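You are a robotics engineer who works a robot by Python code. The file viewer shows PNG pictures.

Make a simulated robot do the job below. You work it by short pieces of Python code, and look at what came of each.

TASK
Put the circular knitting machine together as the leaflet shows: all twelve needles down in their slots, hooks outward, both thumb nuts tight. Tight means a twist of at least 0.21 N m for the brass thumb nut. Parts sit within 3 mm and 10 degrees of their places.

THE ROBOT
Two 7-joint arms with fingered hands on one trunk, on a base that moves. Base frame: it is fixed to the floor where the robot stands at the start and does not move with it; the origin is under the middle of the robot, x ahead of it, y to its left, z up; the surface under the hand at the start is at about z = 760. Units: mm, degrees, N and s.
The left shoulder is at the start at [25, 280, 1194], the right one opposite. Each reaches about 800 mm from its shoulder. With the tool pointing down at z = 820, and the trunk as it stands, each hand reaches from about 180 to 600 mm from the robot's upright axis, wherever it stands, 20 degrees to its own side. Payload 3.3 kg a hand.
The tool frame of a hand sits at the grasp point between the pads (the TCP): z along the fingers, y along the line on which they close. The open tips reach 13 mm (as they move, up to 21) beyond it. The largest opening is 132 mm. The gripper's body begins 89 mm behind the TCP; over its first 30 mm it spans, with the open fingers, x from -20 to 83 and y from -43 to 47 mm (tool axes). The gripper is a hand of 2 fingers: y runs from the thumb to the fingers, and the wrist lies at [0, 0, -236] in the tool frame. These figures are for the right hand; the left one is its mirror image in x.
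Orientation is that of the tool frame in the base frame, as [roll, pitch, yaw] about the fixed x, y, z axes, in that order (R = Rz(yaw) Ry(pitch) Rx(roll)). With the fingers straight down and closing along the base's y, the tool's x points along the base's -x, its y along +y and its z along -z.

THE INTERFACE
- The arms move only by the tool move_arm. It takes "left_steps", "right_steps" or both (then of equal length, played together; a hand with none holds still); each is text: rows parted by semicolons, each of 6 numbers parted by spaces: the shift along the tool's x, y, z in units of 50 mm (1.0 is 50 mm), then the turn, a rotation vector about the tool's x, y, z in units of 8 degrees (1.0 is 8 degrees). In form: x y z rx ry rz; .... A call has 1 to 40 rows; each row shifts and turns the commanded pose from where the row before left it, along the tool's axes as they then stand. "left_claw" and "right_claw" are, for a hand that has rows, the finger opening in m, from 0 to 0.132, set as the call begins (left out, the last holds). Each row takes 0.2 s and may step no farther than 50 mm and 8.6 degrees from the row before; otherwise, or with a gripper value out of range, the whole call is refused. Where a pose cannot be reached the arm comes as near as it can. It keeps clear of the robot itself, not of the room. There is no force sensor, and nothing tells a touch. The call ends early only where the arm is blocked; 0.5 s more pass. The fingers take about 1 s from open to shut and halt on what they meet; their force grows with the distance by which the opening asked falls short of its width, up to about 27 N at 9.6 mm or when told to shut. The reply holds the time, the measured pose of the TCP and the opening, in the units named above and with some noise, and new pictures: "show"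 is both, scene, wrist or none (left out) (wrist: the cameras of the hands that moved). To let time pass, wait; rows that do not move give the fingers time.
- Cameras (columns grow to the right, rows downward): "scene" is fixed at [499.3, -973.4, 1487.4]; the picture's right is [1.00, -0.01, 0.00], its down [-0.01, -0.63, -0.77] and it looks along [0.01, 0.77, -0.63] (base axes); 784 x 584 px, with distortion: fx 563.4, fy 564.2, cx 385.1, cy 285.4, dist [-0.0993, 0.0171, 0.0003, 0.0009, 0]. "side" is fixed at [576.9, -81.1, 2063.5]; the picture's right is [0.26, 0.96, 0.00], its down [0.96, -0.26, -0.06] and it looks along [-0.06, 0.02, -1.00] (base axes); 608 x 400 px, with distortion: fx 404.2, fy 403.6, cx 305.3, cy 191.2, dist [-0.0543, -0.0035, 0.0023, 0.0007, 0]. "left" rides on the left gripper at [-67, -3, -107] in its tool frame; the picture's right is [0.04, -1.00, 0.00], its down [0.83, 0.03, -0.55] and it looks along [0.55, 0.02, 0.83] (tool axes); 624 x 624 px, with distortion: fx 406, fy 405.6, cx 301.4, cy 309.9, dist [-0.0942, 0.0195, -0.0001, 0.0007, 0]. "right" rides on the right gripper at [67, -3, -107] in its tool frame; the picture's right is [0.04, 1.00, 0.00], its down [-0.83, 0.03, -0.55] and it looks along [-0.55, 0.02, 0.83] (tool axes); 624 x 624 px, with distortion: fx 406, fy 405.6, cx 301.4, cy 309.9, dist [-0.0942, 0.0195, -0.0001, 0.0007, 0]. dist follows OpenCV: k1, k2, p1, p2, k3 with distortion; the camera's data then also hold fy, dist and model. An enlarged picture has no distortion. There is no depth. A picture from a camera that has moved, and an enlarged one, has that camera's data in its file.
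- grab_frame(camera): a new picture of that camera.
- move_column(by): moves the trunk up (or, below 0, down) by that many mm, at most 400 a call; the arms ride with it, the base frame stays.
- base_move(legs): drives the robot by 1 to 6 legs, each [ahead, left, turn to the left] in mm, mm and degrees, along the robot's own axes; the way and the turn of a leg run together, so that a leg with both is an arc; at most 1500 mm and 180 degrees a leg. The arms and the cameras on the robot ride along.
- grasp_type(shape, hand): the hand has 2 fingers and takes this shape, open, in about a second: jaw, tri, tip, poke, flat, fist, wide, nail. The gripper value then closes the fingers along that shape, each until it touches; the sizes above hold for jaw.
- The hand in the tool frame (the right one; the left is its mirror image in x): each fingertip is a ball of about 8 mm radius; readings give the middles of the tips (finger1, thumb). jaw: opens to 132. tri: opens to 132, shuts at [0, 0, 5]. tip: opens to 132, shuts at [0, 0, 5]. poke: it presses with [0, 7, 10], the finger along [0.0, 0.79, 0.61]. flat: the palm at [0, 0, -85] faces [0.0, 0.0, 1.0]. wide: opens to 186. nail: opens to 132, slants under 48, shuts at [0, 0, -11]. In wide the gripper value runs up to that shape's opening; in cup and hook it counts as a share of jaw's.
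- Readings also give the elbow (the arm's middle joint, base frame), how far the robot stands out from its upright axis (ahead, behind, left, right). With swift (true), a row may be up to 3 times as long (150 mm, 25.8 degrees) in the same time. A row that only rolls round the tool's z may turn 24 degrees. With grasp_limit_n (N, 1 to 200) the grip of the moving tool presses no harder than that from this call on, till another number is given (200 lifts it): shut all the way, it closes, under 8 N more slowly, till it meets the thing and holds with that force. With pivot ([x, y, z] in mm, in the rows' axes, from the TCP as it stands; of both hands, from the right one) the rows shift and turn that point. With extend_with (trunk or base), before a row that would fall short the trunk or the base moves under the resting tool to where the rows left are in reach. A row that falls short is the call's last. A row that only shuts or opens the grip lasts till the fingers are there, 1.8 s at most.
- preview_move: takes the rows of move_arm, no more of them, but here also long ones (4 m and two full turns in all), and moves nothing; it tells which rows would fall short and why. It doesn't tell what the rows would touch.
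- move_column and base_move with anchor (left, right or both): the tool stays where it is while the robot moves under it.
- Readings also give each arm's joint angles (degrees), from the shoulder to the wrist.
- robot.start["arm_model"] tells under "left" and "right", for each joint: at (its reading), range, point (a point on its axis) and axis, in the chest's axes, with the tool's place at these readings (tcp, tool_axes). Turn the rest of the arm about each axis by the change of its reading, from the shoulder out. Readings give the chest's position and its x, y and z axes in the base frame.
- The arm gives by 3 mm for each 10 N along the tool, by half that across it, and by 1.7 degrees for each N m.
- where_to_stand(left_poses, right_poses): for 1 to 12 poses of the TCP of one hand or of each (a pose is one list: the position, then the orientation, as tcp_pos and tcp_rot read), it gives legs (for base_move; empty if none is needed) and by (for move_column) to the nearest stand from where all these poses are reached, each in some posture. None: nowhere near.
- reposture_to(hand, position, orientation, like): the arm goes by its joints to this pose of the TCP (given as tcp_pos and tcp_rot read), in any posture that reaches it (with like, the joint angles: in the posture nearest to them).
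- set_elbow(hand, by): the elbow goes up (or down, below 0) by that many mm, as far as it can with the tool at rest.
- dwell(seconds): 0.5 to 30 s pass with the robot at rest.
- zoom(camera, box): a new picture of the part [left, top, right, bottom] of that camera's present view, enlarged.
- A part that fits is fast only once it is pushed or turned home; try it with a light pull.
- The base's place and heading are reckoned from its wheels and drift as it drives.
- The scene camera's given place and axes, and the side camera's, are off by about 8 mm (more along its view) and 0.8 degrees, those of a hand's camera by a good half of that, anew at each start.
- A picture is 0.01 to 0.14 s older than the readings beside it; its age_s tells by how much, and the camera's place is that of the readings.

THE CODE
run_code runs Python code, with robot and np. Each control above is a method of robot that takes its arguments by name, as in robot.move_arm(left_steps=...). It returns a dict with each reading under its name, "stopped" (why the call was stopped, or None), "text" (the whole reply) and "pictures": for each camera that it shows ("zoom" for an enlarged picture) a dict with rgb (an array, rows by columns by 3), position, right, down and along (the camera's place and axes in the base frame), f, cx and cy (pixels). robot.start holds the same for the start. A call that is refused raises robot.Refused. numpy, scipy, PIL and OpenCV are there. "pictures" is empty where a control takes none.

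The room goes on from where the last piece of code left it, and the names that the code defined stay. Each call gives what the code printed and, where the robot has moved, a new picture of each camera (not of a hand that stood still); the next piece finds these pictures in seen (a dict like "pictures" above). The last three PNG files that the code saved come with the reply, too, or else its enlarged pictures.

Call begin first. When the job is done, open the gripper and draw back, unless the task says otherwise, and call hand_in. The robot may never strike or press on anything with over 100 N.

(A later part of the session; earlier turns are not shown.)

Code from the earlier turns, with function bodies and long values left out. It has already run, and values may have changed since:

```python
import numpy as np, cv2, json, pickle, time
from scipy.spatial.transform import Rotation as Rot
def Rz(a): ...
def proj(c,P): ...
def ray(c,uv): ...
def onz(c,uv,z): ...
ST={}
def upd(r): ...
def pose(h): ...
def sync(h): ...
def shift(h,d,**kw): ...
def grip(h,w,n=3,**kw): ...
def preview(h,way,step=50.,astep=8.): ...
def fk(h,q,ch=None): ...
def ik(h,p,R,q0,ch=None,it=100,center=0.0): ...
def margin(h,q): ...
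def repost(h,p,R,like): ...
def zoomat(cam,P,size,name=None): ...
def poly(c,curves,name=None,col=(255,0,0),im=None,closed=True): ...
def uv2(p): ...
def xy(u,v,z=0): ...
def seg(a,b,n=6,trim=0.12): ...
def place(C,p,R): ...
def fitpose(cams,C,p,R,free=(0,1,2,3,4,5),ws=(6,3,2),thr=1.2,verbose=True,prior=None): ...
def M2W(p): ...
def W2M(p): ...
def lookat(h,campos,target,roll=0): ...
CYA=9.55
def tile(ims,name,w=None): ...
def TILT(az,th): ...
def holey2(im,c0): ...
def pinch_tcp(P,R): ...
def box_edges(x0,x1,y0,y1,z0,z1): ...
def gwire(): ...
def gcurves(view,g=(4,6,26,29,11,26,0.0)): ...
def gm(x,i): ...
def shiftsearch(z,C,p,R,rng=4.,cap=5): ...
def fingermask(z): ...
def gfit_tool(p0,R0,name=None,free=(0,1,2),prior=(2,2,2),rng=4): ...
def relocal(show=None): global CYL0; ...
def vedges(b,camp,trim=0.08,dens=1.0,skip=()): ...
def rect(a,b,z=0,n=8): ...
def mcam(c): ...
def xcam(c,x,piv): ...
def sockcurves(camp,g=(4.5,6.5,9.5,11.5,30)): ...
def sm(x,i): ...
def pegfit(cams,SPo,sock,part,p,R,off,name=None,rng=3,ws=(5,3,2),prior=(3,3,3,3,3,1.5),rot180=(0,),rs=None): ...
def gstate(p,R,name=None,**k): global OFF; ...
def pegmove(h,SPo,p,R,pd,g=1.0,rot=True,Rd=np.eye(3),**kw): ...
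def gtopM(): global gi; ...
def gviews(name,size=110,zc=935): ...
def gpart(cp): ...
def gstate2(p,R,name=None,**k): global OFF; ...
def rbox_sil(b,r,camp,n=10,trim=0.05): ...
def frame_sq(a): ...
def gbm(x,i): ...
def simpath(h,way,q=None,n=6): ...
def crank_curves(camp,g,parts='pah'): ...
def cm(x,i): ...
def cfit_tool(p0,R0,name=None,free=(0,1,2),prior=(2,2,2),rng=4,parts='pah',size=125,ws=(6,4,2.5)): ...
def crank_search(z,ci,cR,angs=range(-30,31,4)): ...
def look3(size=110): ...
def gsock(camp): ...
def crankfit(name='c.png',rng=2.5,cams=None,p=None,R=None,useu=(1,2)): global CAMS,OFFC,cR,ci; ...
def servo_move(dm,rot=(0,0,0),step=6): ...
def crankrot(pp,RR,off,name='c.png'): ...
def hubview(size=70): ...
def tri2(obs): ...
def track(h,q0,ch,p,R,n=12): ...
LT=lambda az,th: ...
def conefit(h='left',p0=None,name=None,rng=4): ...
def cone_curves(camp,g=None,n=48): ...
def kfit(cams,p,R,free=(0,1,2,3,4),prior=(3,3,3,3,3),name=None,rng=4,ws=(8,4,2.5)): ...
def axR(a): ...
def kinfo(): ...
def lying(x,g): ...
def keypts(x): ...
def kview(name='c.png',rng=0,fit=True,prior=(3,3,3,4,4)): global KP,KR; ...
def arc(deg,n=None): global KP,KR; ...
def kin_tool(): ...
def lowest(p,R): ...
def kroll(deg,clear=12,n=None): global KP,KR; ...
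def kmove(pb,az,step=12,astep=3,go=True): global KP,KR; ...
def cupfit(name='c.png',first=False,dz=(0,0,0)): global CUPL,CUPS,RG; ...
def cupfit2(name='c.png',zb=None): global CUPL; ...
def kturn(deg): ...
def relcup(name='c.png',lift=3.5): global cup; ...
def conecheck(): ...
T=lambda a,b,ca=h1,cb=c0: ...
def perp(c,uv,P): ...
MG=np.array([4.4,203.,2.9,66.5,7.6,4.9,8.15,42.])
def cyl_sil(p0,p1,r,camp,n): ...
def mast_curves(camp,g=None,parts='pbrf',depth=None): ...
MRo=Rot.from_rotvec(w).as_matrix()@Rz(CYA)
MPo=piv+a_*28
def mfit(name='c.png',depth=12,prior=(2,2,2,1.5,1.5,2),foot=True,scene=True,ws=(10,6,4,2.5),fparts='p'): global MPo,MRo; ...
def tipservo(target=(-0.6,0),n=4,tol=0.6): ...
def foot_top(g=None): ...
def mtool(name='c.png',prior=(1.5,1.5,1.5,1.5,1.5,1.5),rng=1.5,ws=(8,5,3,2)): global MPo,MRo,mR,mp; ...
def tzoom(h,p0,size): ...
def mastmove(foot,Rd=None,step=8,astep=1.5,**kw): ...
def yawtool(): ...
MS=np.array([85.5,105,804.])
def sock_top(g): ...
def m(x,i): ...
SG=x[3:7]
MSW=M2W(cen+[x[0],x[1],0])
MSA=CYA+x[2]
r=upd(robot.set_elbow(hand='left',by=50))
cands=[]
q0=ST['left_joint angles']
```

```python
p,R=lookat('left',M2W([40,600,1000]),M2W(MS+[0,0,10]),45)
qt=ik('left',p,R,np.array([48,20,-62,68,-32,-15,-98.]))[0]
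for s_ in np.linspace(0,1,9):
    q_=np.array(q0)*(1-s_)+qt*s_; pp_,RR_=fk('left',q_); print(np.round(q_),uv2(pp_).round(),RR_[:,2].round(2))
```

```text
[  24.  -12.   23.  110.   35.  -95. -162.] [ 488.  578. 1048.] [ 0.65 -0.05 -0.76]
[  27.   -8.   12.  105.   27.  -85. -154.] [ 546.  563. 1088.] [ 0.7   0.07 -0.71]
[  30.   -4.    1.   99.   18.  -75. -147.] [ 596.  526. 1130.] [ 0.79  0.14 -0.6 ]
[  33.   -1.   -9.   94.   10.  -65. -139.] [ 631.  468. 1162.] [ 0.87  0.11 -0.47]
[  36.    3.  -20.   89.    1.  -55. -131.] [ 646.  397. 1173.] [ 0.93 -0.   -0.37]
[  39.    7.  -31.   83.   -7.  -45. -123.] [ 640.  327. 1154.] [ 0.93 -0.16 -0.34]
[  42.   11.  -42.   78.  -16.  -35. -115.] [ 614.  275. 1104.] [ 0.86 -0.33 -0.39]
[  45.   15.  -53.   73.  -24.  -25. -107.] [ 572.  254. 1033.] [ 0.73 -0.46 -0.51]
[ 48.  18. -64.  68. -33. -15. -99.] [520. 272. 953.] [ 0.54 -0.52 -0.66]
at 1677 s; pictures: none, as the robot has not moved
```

```python
ok=repost('left',p,R,qt)
if ok: grip('left',132,n=3)
e=mtool(None,rng=1); print('yaw in grip',yawtool(),W2M(MPo)-W2M(MSW))
zl=zoomat('left',MSW+[0,0,10],130); zr=zoomat('right',MSW+[0,0,15],60)
tile([zl['rgb'],zr['rgb']],'c.png')
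```

```text
left t 1679.5 pos [465.7 356.2 952.4] rpy [-135.4  -22.9 -112.8] err [ 0.31 -0.72 -0.79] [-0.23 -0.03 -0.26] open 70.5 q [ 48  19 -63  70 -33 -16 -99] 
 left t 1681.5 pos [465.8 355.7 952.8] rpy [-135.4  -22.8 -112.9] err [ 0.41 -1.22 -0.39] [-0.14 -0.07 -0.36] open 130.5 q [ 48  19 -63  69 -33 -16 -99] 
tips mid in mast frame [  1.23  -2.42 158.39] turn in machine [-0.22 -0.57 -1.08] foot [ 547.79 -105.88  859.64] open 7.4
yaw in grip 0.95 [ 1.57 -2.64 55.64]
at 1682 s; pictures: scene, left, side, c.png
```

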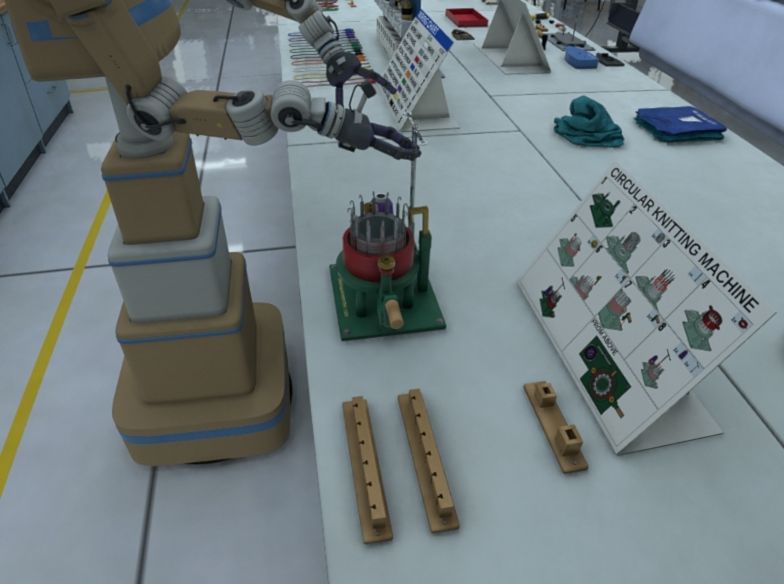

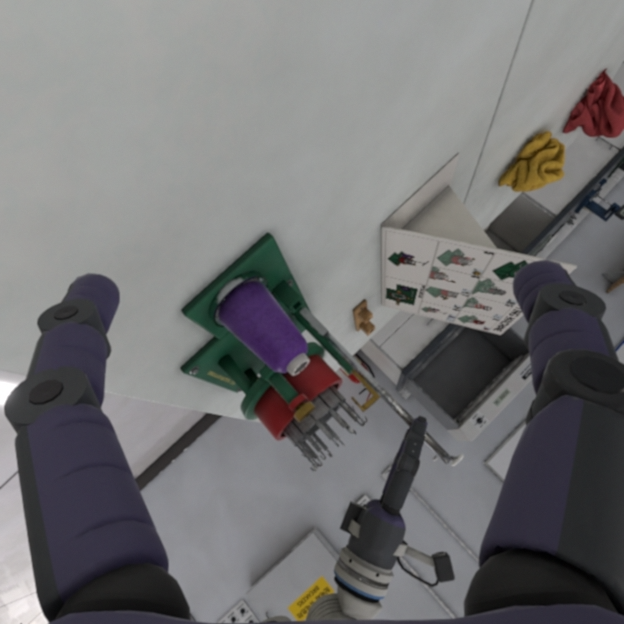

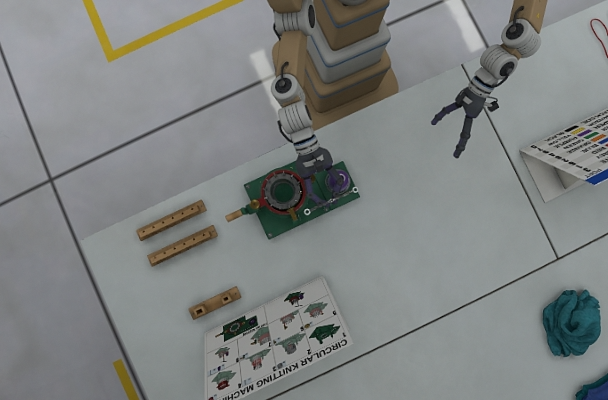

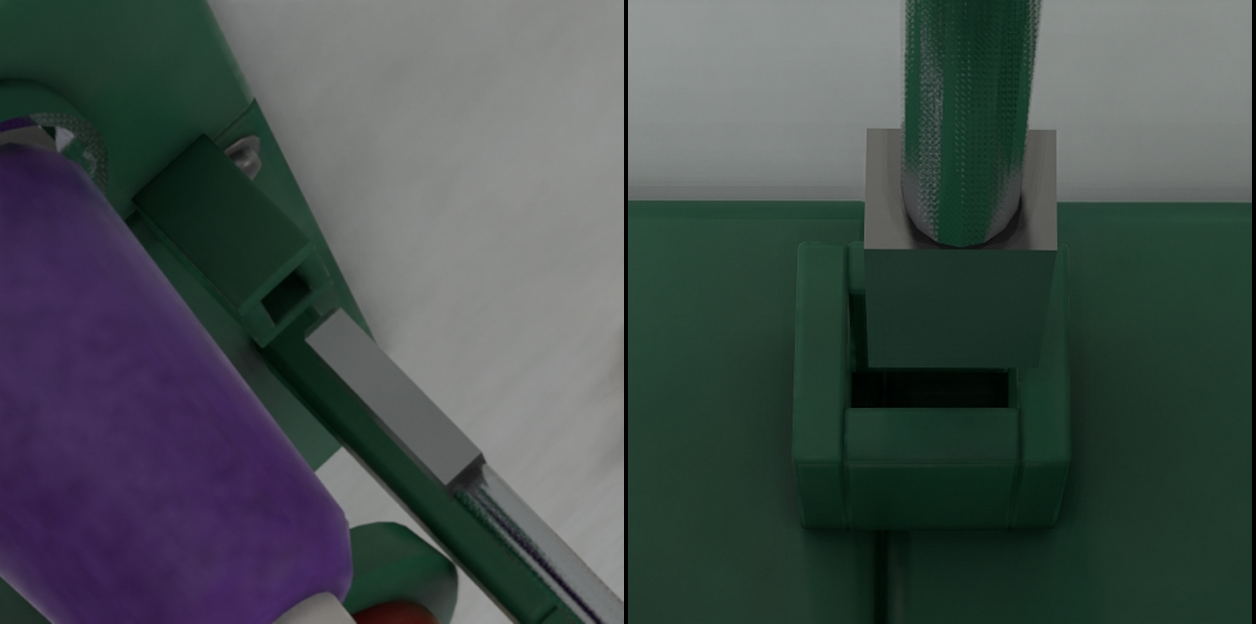

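```python
a_,b_,A_,B_=SG
SOCK=[ [seg([-a_+0.2,-b_,0],[-a_+0.2,b_,0],14),seg([-A_,B_,0],[A_,B_,0],12),seg([-A_,-B_,0],[A_,-B_,0],12),seg([-A_,-B_,0],[-A_,B_,0],10),seg([-A_,B_,0],[-A_,B_,-34],8),seg([-A_,-B_,0],[-A_,-B_,-34],8)],
       [seg([-A_,B_,0],[A_,B_,0],12),seg([-A_,B_,0],[-A_,B_,-34],14),seg([A_,B_,0],[A_,B_,-34],14),seg([-A_,B_,-34],[A_,B_,-34],10),seg([-a_,b_,0],[a_,b_,0],8),seg([-a_,-b_,0],[-a_,b_,0],6),seg([a_,-b_,0],[a_,b_,0],6),seg([-A_,-B_,0],[-A_,B_,0],8)] ]
fa,fb,fl=MG[5],MG[6],MG[7]
FOOT=[ [seg([-fa,-fb,0],[-fa,fb,0],14),seg([-fa,fb,0],[-fa,fb,fl],14),seg([-fa,-fb,0],[-fa,-fb,fl],14),seg([-fa,-fb,fl],[-fa,fb,fl],10)],
       [seg([-fa,fb,0],[fa,fb,0],10),seg([fa,fb,0],[fa,fb,fl],16),seg([-fa,fb,0],[-fa,fb,fl],16),seg([-fa,fb,fl],[fa,fb,fl],6)] ]
FO=[np.zeros(3),np.zeros(3)]
def footfit(d0,name='c.png',rng=3,inside=False):
    global FO
    e=mtool(None,rng=1)
    cams=[zoomat('right',MSW+[0,0,15],60),zoomat('left',MSW+FO[1]+[0,0,10],120)]; RS=Rz(MSA)
    obs=[]; ov=[]
    for i,c in enumerate(cams):
        q=shiftsearch(c,SOCK[i],MSW+FO[i],RS,rng,cap=3); q,_=fitpose([c],SOCK[i],q,RS,free=(0,1,2),ws=(4,2.5),thr=0.5,prior=[1,1,1],verbose=False); FO[i]=q-MSW
        FC=FOOT[i] if not inside else [C_[C_[:,2]>-d0[2]+4] for C_ in FOOT[i][1:]]
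        f0=q+RS@np.array(d0,float)
        f=shiftsearch(c,FC,f0,MRo,rng,cap=3); f=f0+(f-f0); f,_=fitpose([c],FC,f,MRo,free=(0,1,2),ws=(4,2.5),thr=0.5,prior=[1,1,1],verbose=False)
        ref=f+MRo[:,2]*(0 if not inside else fl)
        o,v=ray(c,proj(c,ref)[0]); obs.append((o-q-(ref-f),v)); ov.append(poly(c,place(SOCK[i],q,RS)+place(FC,f,MRo),closed=False))
    A=np.zeros((3,3)); b=np.zeros(3)
    for o,v in obs: M=np.eye(3)-np.outer(v,v); A+=M; b+=M@o
    d=np.linalg.solve(A,b); miss=[np.linalg.norm(np.cross(d-o,v)).round(2) for o,v in obs]; d=RS.T@d
    print('  foot bottom - socket',d.round(2),'miss',miss,'turn',Rot.from_matrix(RS.T@MRo).as_rotvec(degrees=True).round(1),'yaw in grip',yawtool())
    if name: tile([ov[0],np.rot90(ov[1],2),cams[0]['rgb']],name)
    return d
d=footfit([1,-1.5,11],rng=5)
```

```text
tips mid in mast frame [  1.24  -2.43 158.38] turn in machine [-0.18 -0.58 -1.06] foot [ 547.82 -105.78  859.66] open 7.4
  foot bottom - socket [ 0.61 -2.06 12.4 ] miss [np.float64(0.18), np.float64(0.18)] turn [-0.2 -0.6 -0.4] yaw in grip 0.98
at 1682 s; pictures: c.png
```

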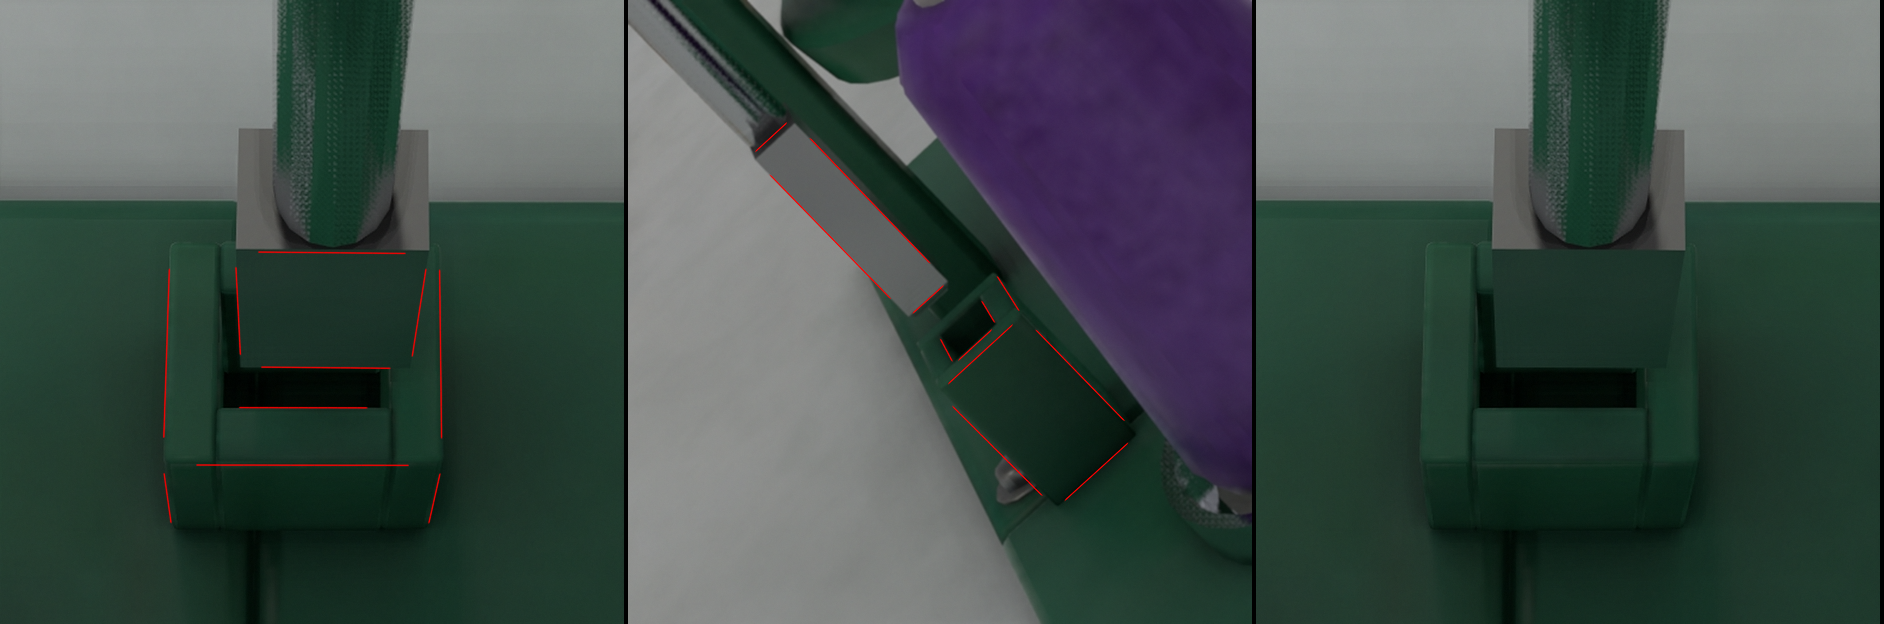

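```python
def fmove(dm,step=4): shift('right',Rz(MSA)@np.array(dm,float),step=step)
fmove([-0.6,2.0,-9.8]); d=footfit([0,0,2.6])
```

```text
right t 1682.4 pos [ 551.1  -11.  1008.9] rpy [-179.1  -65.9    6.7] err [-0.6  -1.68  0.6 ] [0. 0. 0.] open 7.4 q [ 11 -11  27  95 -20 -38  80] 
tips mid in mast frame [  1.19  -2.47 158.47] turn in machine [-0.41  0.04 -1.09] foot [ 543.78 -103.61  848.66] open 7.4
  foot bottom - socket [-1.69 -1.35  2.31] miss [np.float64(0.95), np.float64(0.95)] turn [-0.4  0.  -0.4] yaw in grip 0.94
at 1682 s; pictures: scene, right, side, c.png
```

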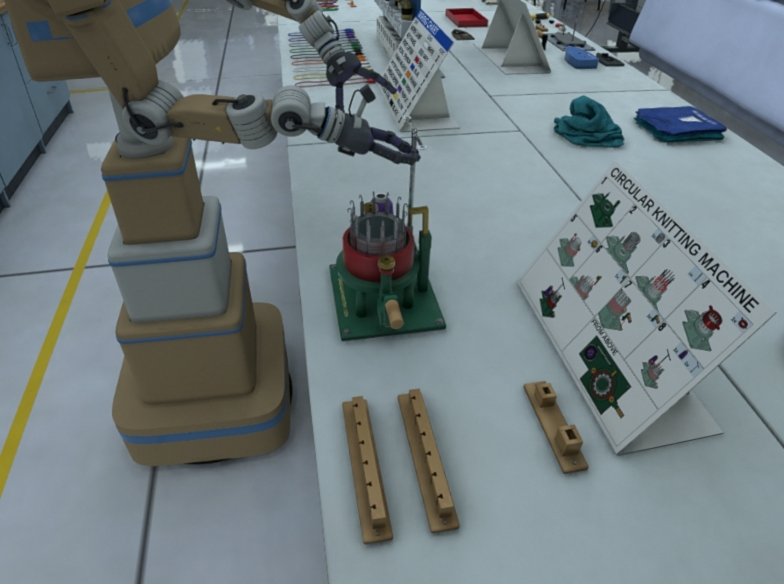

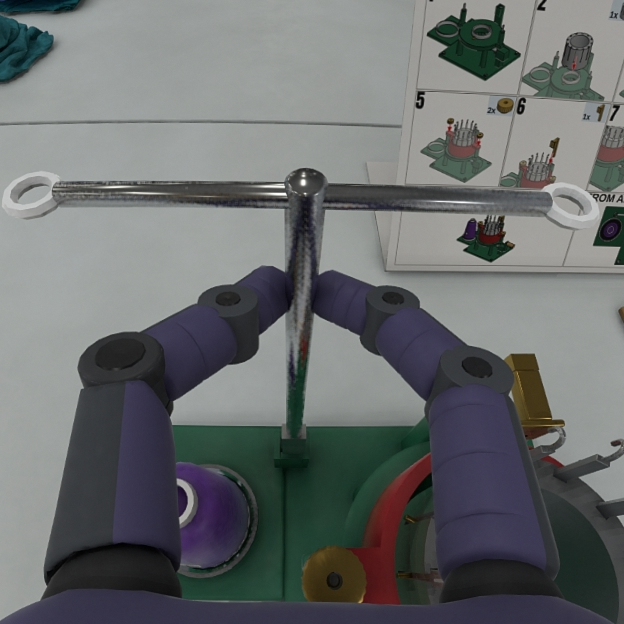

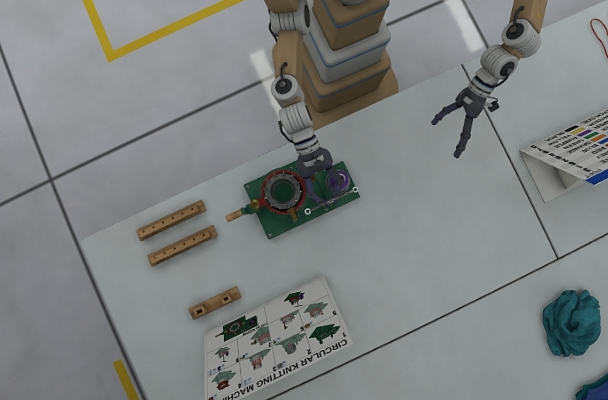

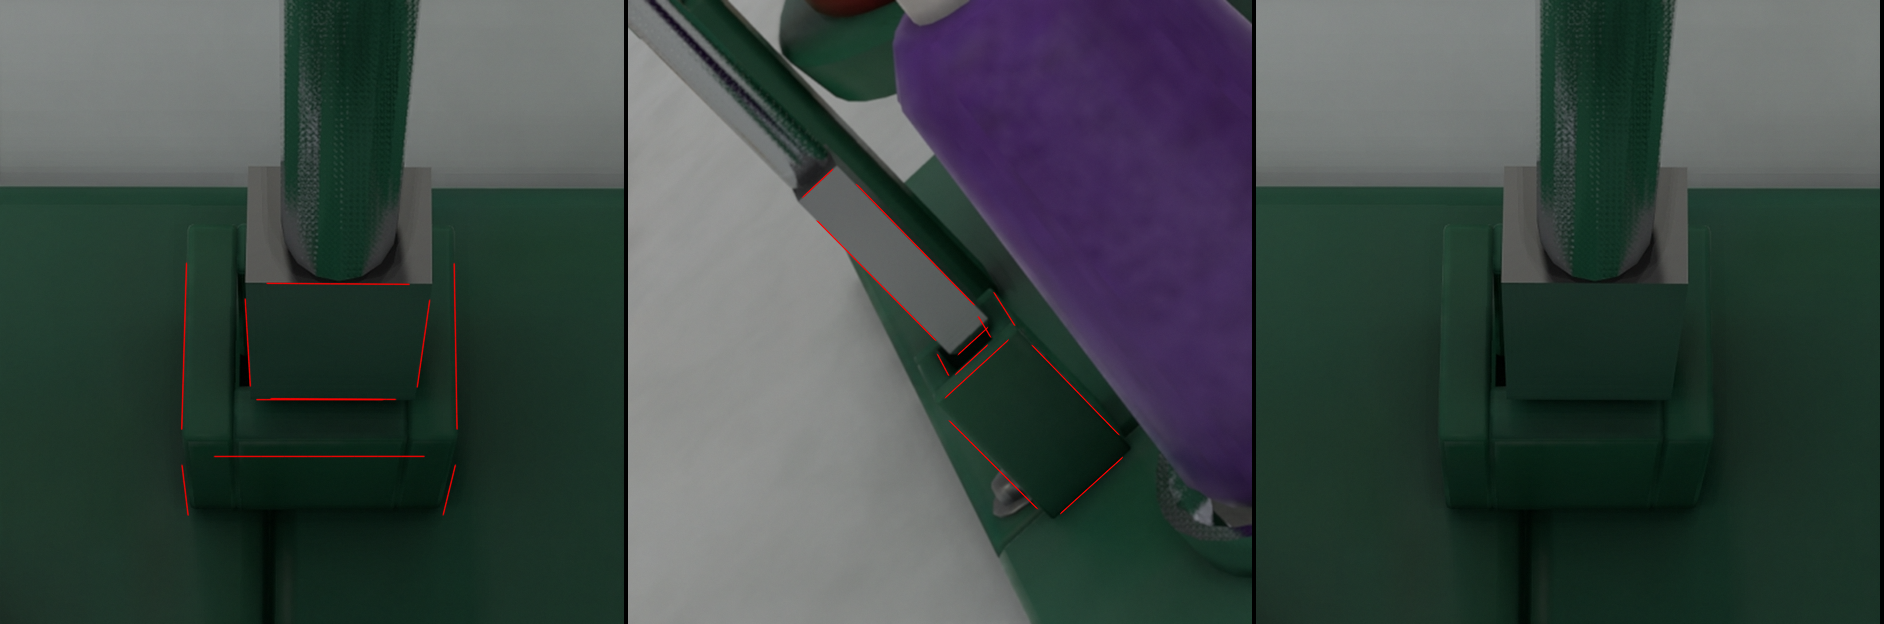

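```python
RS=Rz(MSA)
q=shiftsearch(zr,SOCK[0],MSW,RS,4,cap=3); q,_=fitpose([zr],SOCK[0],q,RS,free=(0,1,2),ws=(4,2.5),thr=0.5,prior=[1,1,1],verbose=False)
g=zr['rgb'].astype(float)[...,0]; pts=[]
for x_ in (40,120,200,480,540,600):
    col=g[190:215,x_-4:x_+5].mean(1); k=np.argmax(-np.diff(col)); y_=190+k+0.5
    pts.append(RS.T@(onz(zr,np.array([x_,y_]),q[2]-35.5)-q))
pts=np.array(pts); print(pts.round(2))
ue=pts[:,0].mean(); sl=np.polyfit(pts[:,1],pts[:,0],1)
PE=[seg([np.polyval(sl,14),14,-35.5],[np.polyval(sl,34),34,-35.5],14),seg([np.polyval(sl,-14),-14,-35.5],[np.polyval(sl,-30),-30,-35.5],14)]
SOCK0_full=SOCK[0]; SOCK[0]=SOCK[0][1:]+PE
FO[0]=np.zeros(3); d=footfit([-1.8,-1.3,2.3],rng=4)
```

```text
[[ 24.62  29.64 -35.5 ]
 [ 24.55  20.64 -35.5 ]
 [ 24.58  11.62 -35.5 ]
 [ 24.61 -20.06 -35.5 ]
 [ 24.64 -26.87 -35.5 ]
 [ 24.67 -33.69 -35.5 ]]
tips mid in mast frame [  1.18  -2.46 158.47] turn in machine [-0.42  0.04 -1.09] foot [ 543.77 -103.64  848.66] open 7.4
  foot bottom - socket [-1.89 -1.39  2.1 ] miss [np.float64(0.02), np.float64(0.02)] turn [-0.4  0.  -0.4] yaw in grip 0.93
at 1682 s; pictures: c.png
```

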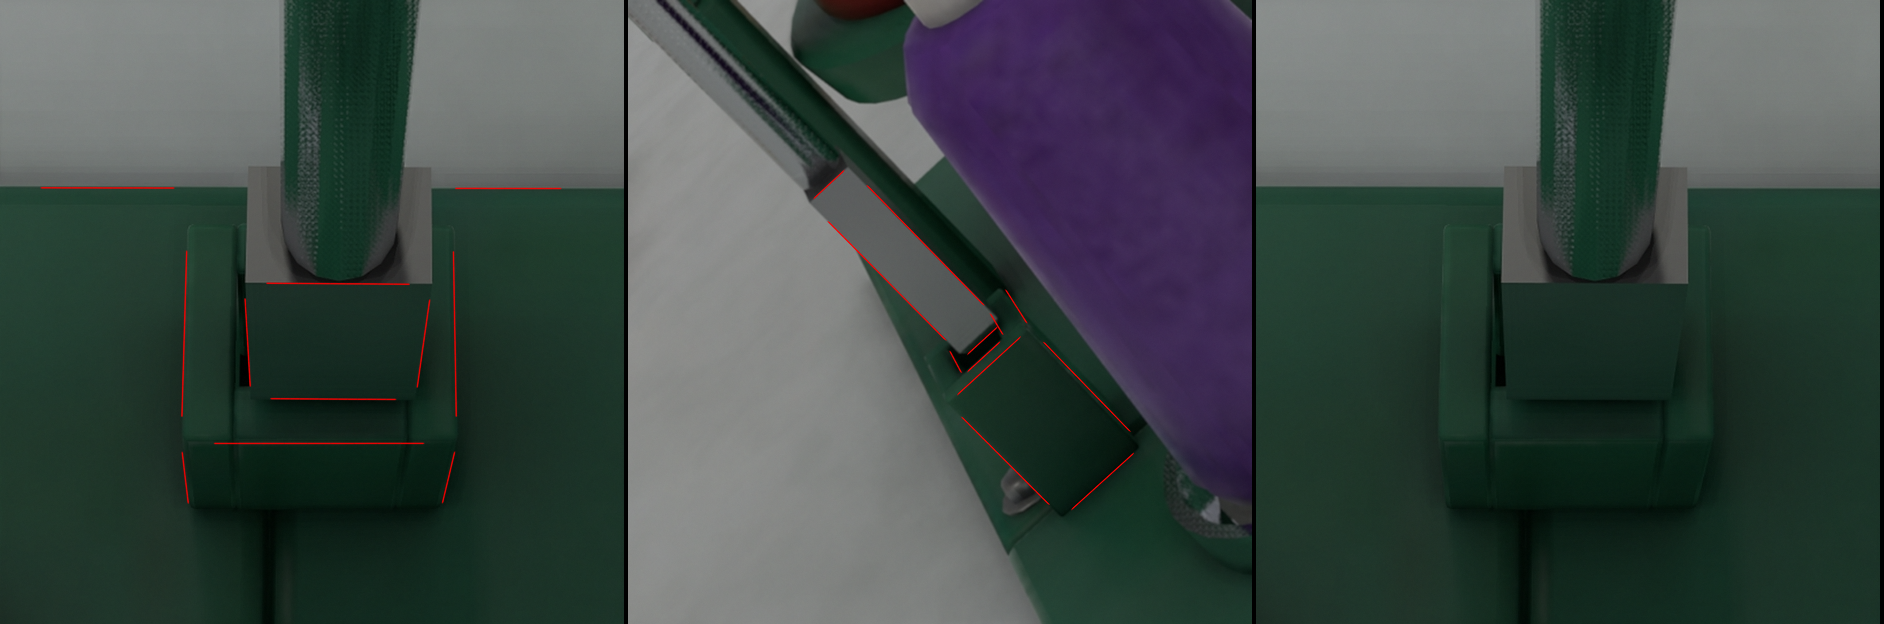

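```python
import io,contextlib
def ff(d0,name='c.png',**kw):
    f=io.StringIO()
    with contextlib.redirect_stdout(f): d=footfit(d0,name,**kw)
    print(f.getvalue().split('\n')[1]); return d
hist=[]
for it in range(6):
    if max(abs(d[0]),abs(d[1]))<0.3: break
    mv=np.array([-d[0]*0.8,-d[1]*0.8,(1.8-d[2])*0.6])
    shift('right',Rz(MSA)@mv,quiet=True); print('move',mv.round(2))
    d2=ff(d+mv); hist.append((mv,d2-d)); d=d2
```

```text
move [ 1.51  1.11 -0.18]
  foot bottom - socket [0.85 0.93 0.62] miss [np.float64(0.49), np.float64(0.49)] turn [-0.1 -0.4 -0.4] yaw in grip 0.97
move [-0.68 -0.75  0.71]
  foot bottom - socket [-0.22  0.15  1.86] miss [np.float64(0.38), np.float64(0.38)] turn [-0.3 -0.1 -0.5] yaw in grip 0.94
at 1684 s; pictures: scene, side, c.png
```

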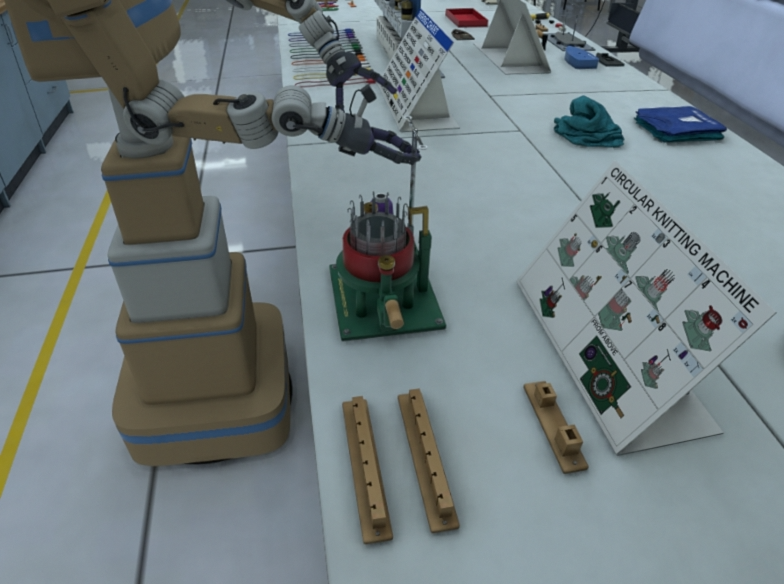

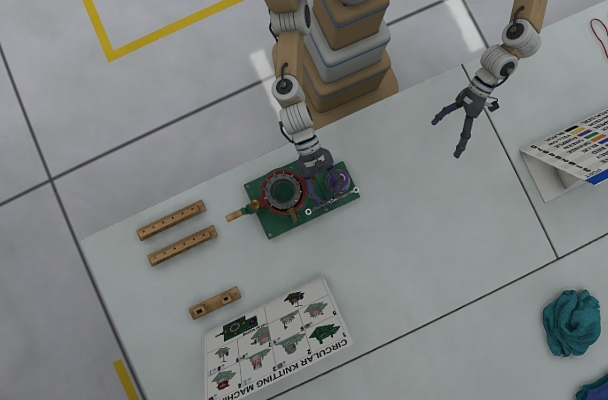

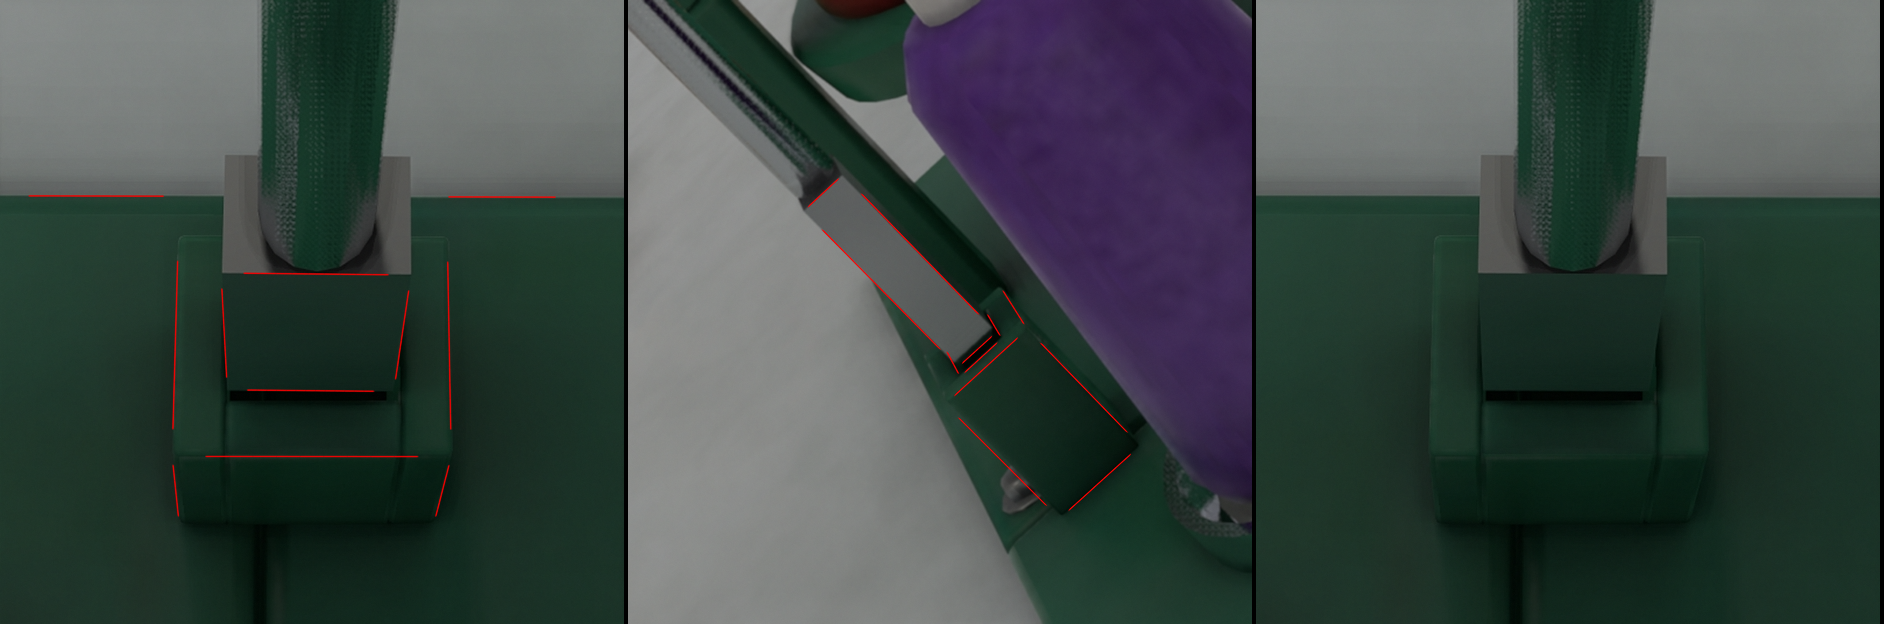

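```python
fmove([0.1,0,-3.5],step=1.2); d=footfit([0,0,-1.6],inside=True)
```

```text
right t 1684.5 pos [ 552.2   -9.2 1005.1] rpy [-179.1  -65.9    6.7] err [-0.36 -0.38 -0.23] [0. 0. 0.] open 7.4 q [ 11 -11  27  94 -20 -38  79] 
tips mid in mast frame [  1.27  -2.4  158.38] turn in machine [-0.3  -0.37 -1.16] foot [ 546.23 -101.79  844.95] open 7.4
  foot bottom - socket [ 0.03  0.17 -1.94] miss [np.float64(0.06), np.float64(0.06)] turn [-0.3 -0.4 -0.5] yaw in grip 0.87
at 1685 s; pictures: scene, right, side, c.png
```

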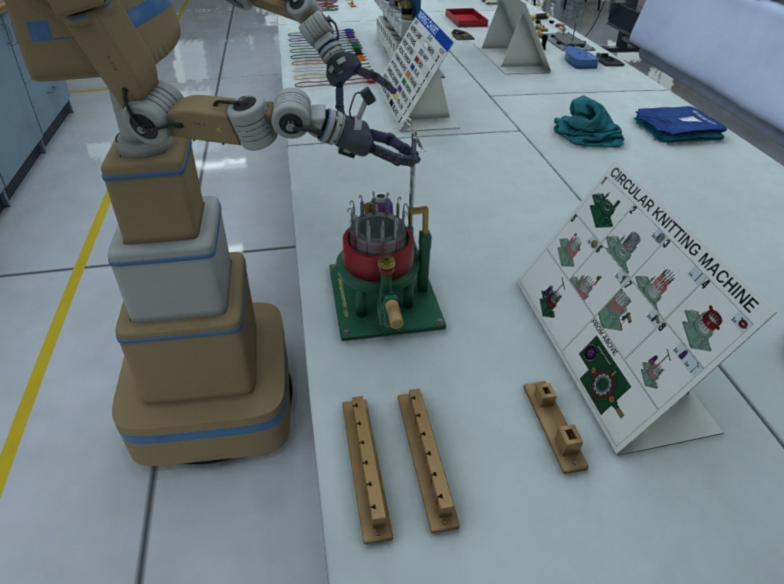

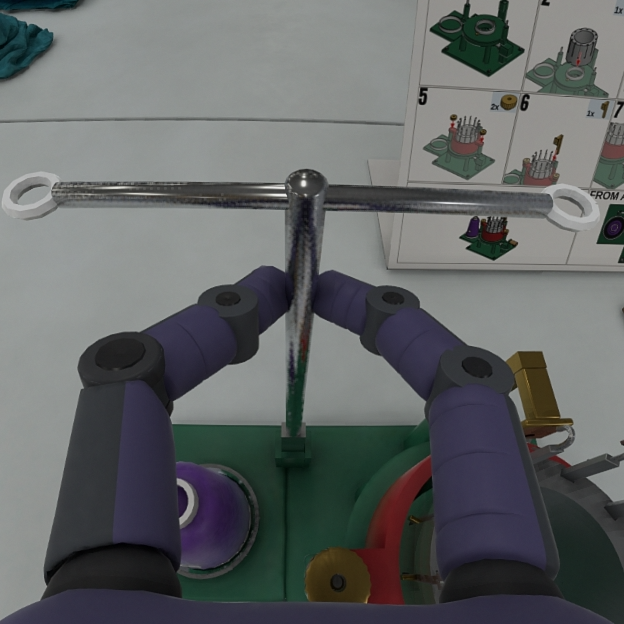

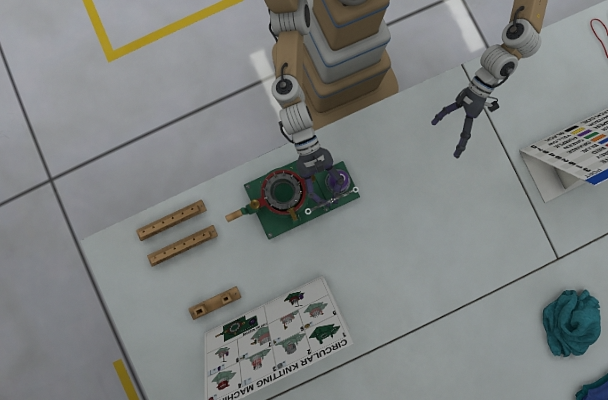

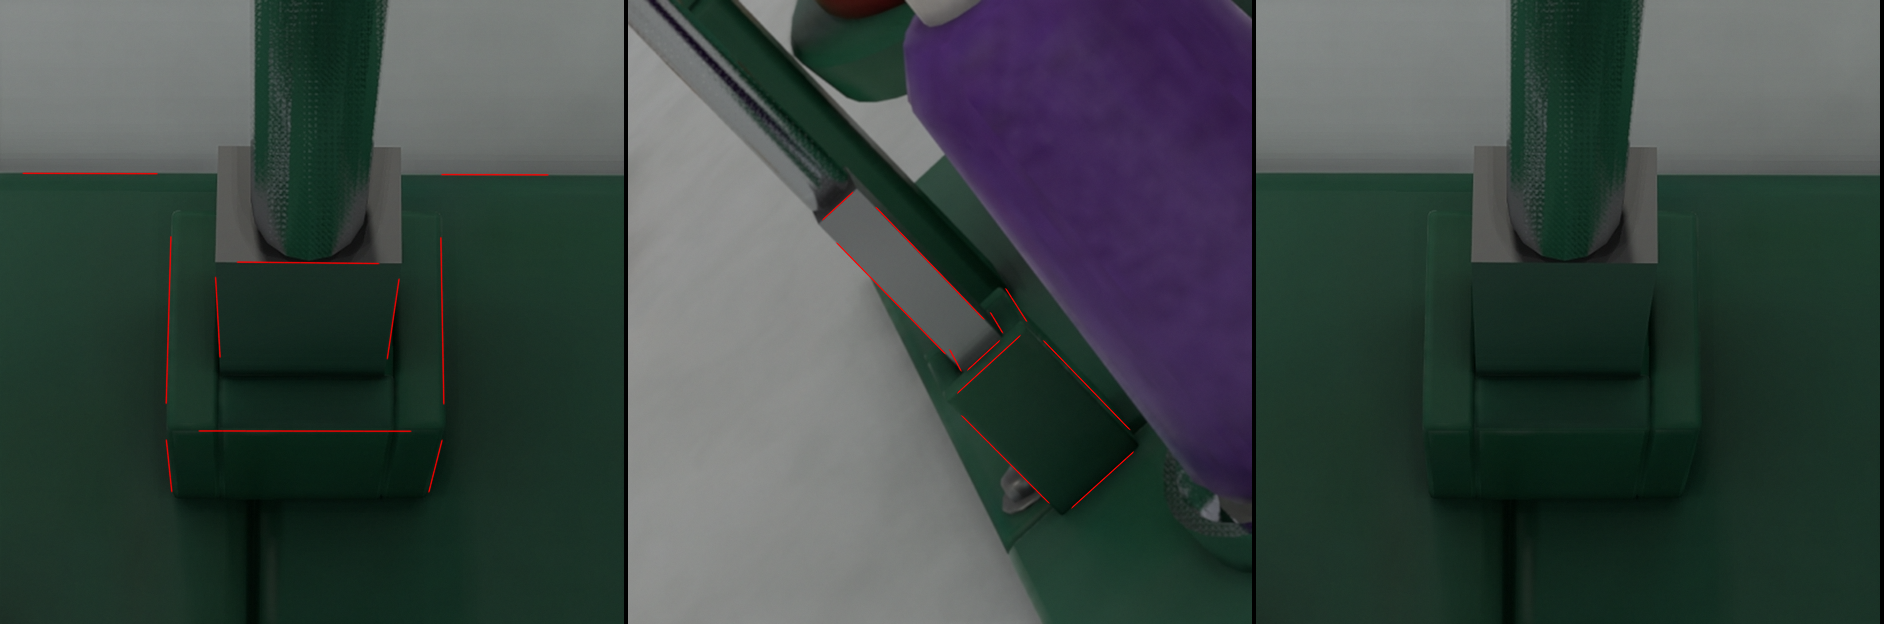

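```python
for dz in (-8,-11,-10):
    fmove([0.2,0.2,dz],step=3); dp=d+[0,0,dz]; d=footfit(dp,inside=True)
    if abs(d[2]-dp[2])>2.2: break
```

```text
right t 1685.6 pos [553.8  -9.8 999.3] rpy [-179.2  -65.9    6.7] err [ 1.07 -1.21  1.97] [-0.04 -0.   -0.09] open 7.4 q [ 11 -10  27  93 -20 -36  79] 
tips mid in mast frame [  1.17  -2.5  158.52] turn in machine [-0.35 -0.47 -1.22] foot [ 548.07 -102.72  839.01] open 7.4
  foot bottom - socket [ 0.87  0.13 -8.55] miss [np.float64(0.02), np.float64(0.02)] turn [-0.3 -0.5 -0.5] yaw in grip 0.9
 right t 1686.7 pos [553.7  -9.6 987.7] rpy [-179.1  -65.9    6.6] err [ 0.8  -1.24  1.37] [-0.   0.  -0.1] open 7.4 q [ 11 -10  27  90 -20 -34  78] 
tips mid in mast frame [  1.23  -2.48 158.44] turn in machine [-0.55 -0.4  -1.25] foot [ 547.76 -103.07  827.49] open 7.4
  foot bottom - socket [  0.94   0.08 -19.54] miss [np.float64(0.04), np.float64(0.04)] turn [-0.5 -0.4 -0.6] yaw in grip 0.88
 right t 1687.9 pos [553.6  -9.2 976.6] rpy [-179.1  -65.9    6.7] err [ 0.54 -1.07  0.27] [0. 0. 0.] open 7.4 q [ 11 -10  27  88 -19 -32  77] 
tips mid in mast frame [  1.18  -2.75 158.49] turn in machine [-0.69 -0.34 -1.76] foot [ 547.63 -102.75  816.33] open 7.4
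  foot bottom - socket [  0.84  -0.14 -30.78] miss [np.float64(0.07), np.float64(0.07)] turn [-0.7 -0.3 -1.1] yaw in grip 0.27
at 1688 s; pictures: scene, right, side, c.png
```

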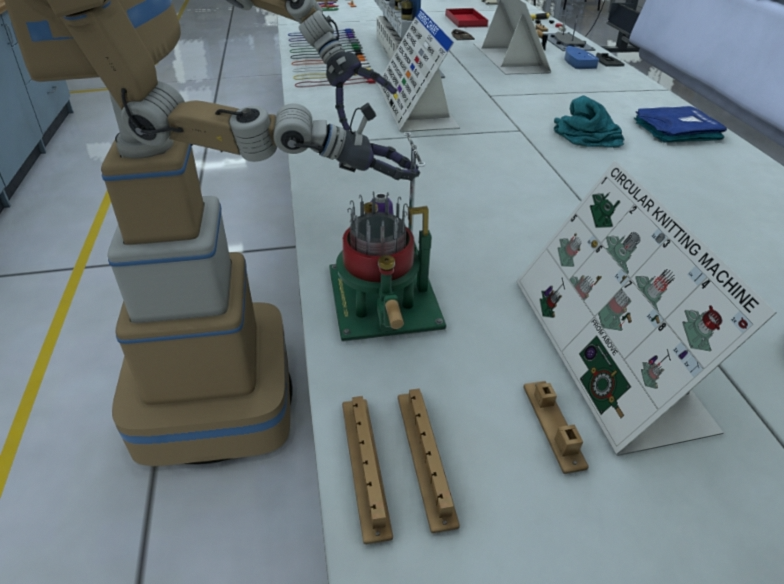

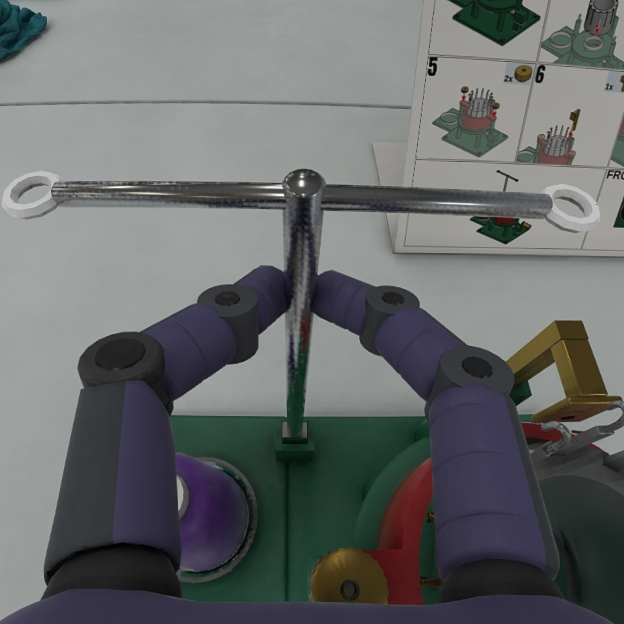

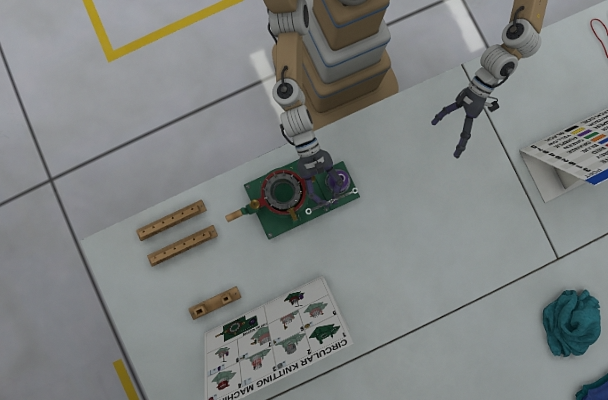

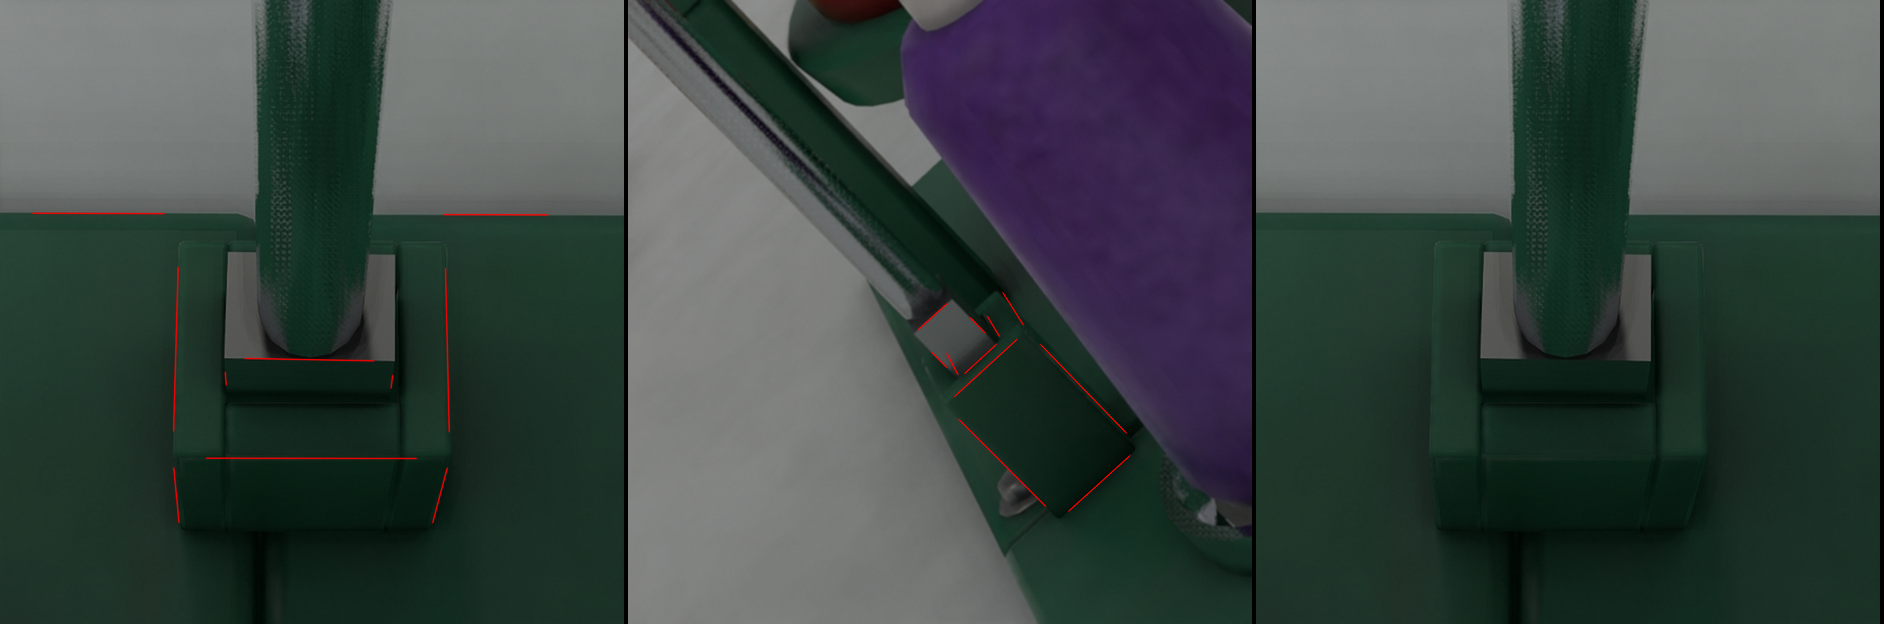

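```python
fmove([0.3,-1.5,-2.5],step=1.5); d=footfit(d+[0,0,-2.5],inside=True)
fmove([0,0,-2],step=1); d=footfit(d+[0,0,-1],inside=True)
fmove([0,0,-1.5],step=1); d=footfit(d+[0,0,0],inside=True)
```

```text
right t 1688.7 pos [552.8 -10.5 974.1] rpy [-179.1  -65.9    6.7] err [-0.79 -0.93  0.27] [0. 0. 0.] open 7.4 q [ 11 -10  28  87 -20 -31  78] 
tips mid in mast frame [  1.25  -2.74 158.46] turn in machine [-0.36 -0.34 -1.84] foot [ 546.57 -103.01  813.87] open 7.4
Traceback (most recent call last):
  File "code311", line 1, in <module>
    fmove([0.3,-1.5,-2.5],step=1.5); d=footfit(d+[0,0,-2.5],inside=True)
                                       ~~~~~~~^^^^^^^^^^^^^^^^^^^^^^^^^^
  File "code305", line 17, in footfit
    f=shiftsearch(c,FC,f0,MRo,rng,cap=3); f=f0+(f-f0); f,_=fitpose([c],FC,f,MRo,free=(0,1,2),ws=(4,2.5),thr=0.5,prior=[1,1,1],verbose=False)
ValueError: Shape of array too small to calculate a numerical gradient, at least (edge_order + 1) elements are required.
at 1689 s; pictures: scene, side, 3508_zoom.png, 3510_zoom.png, 3512_zoom.png
```

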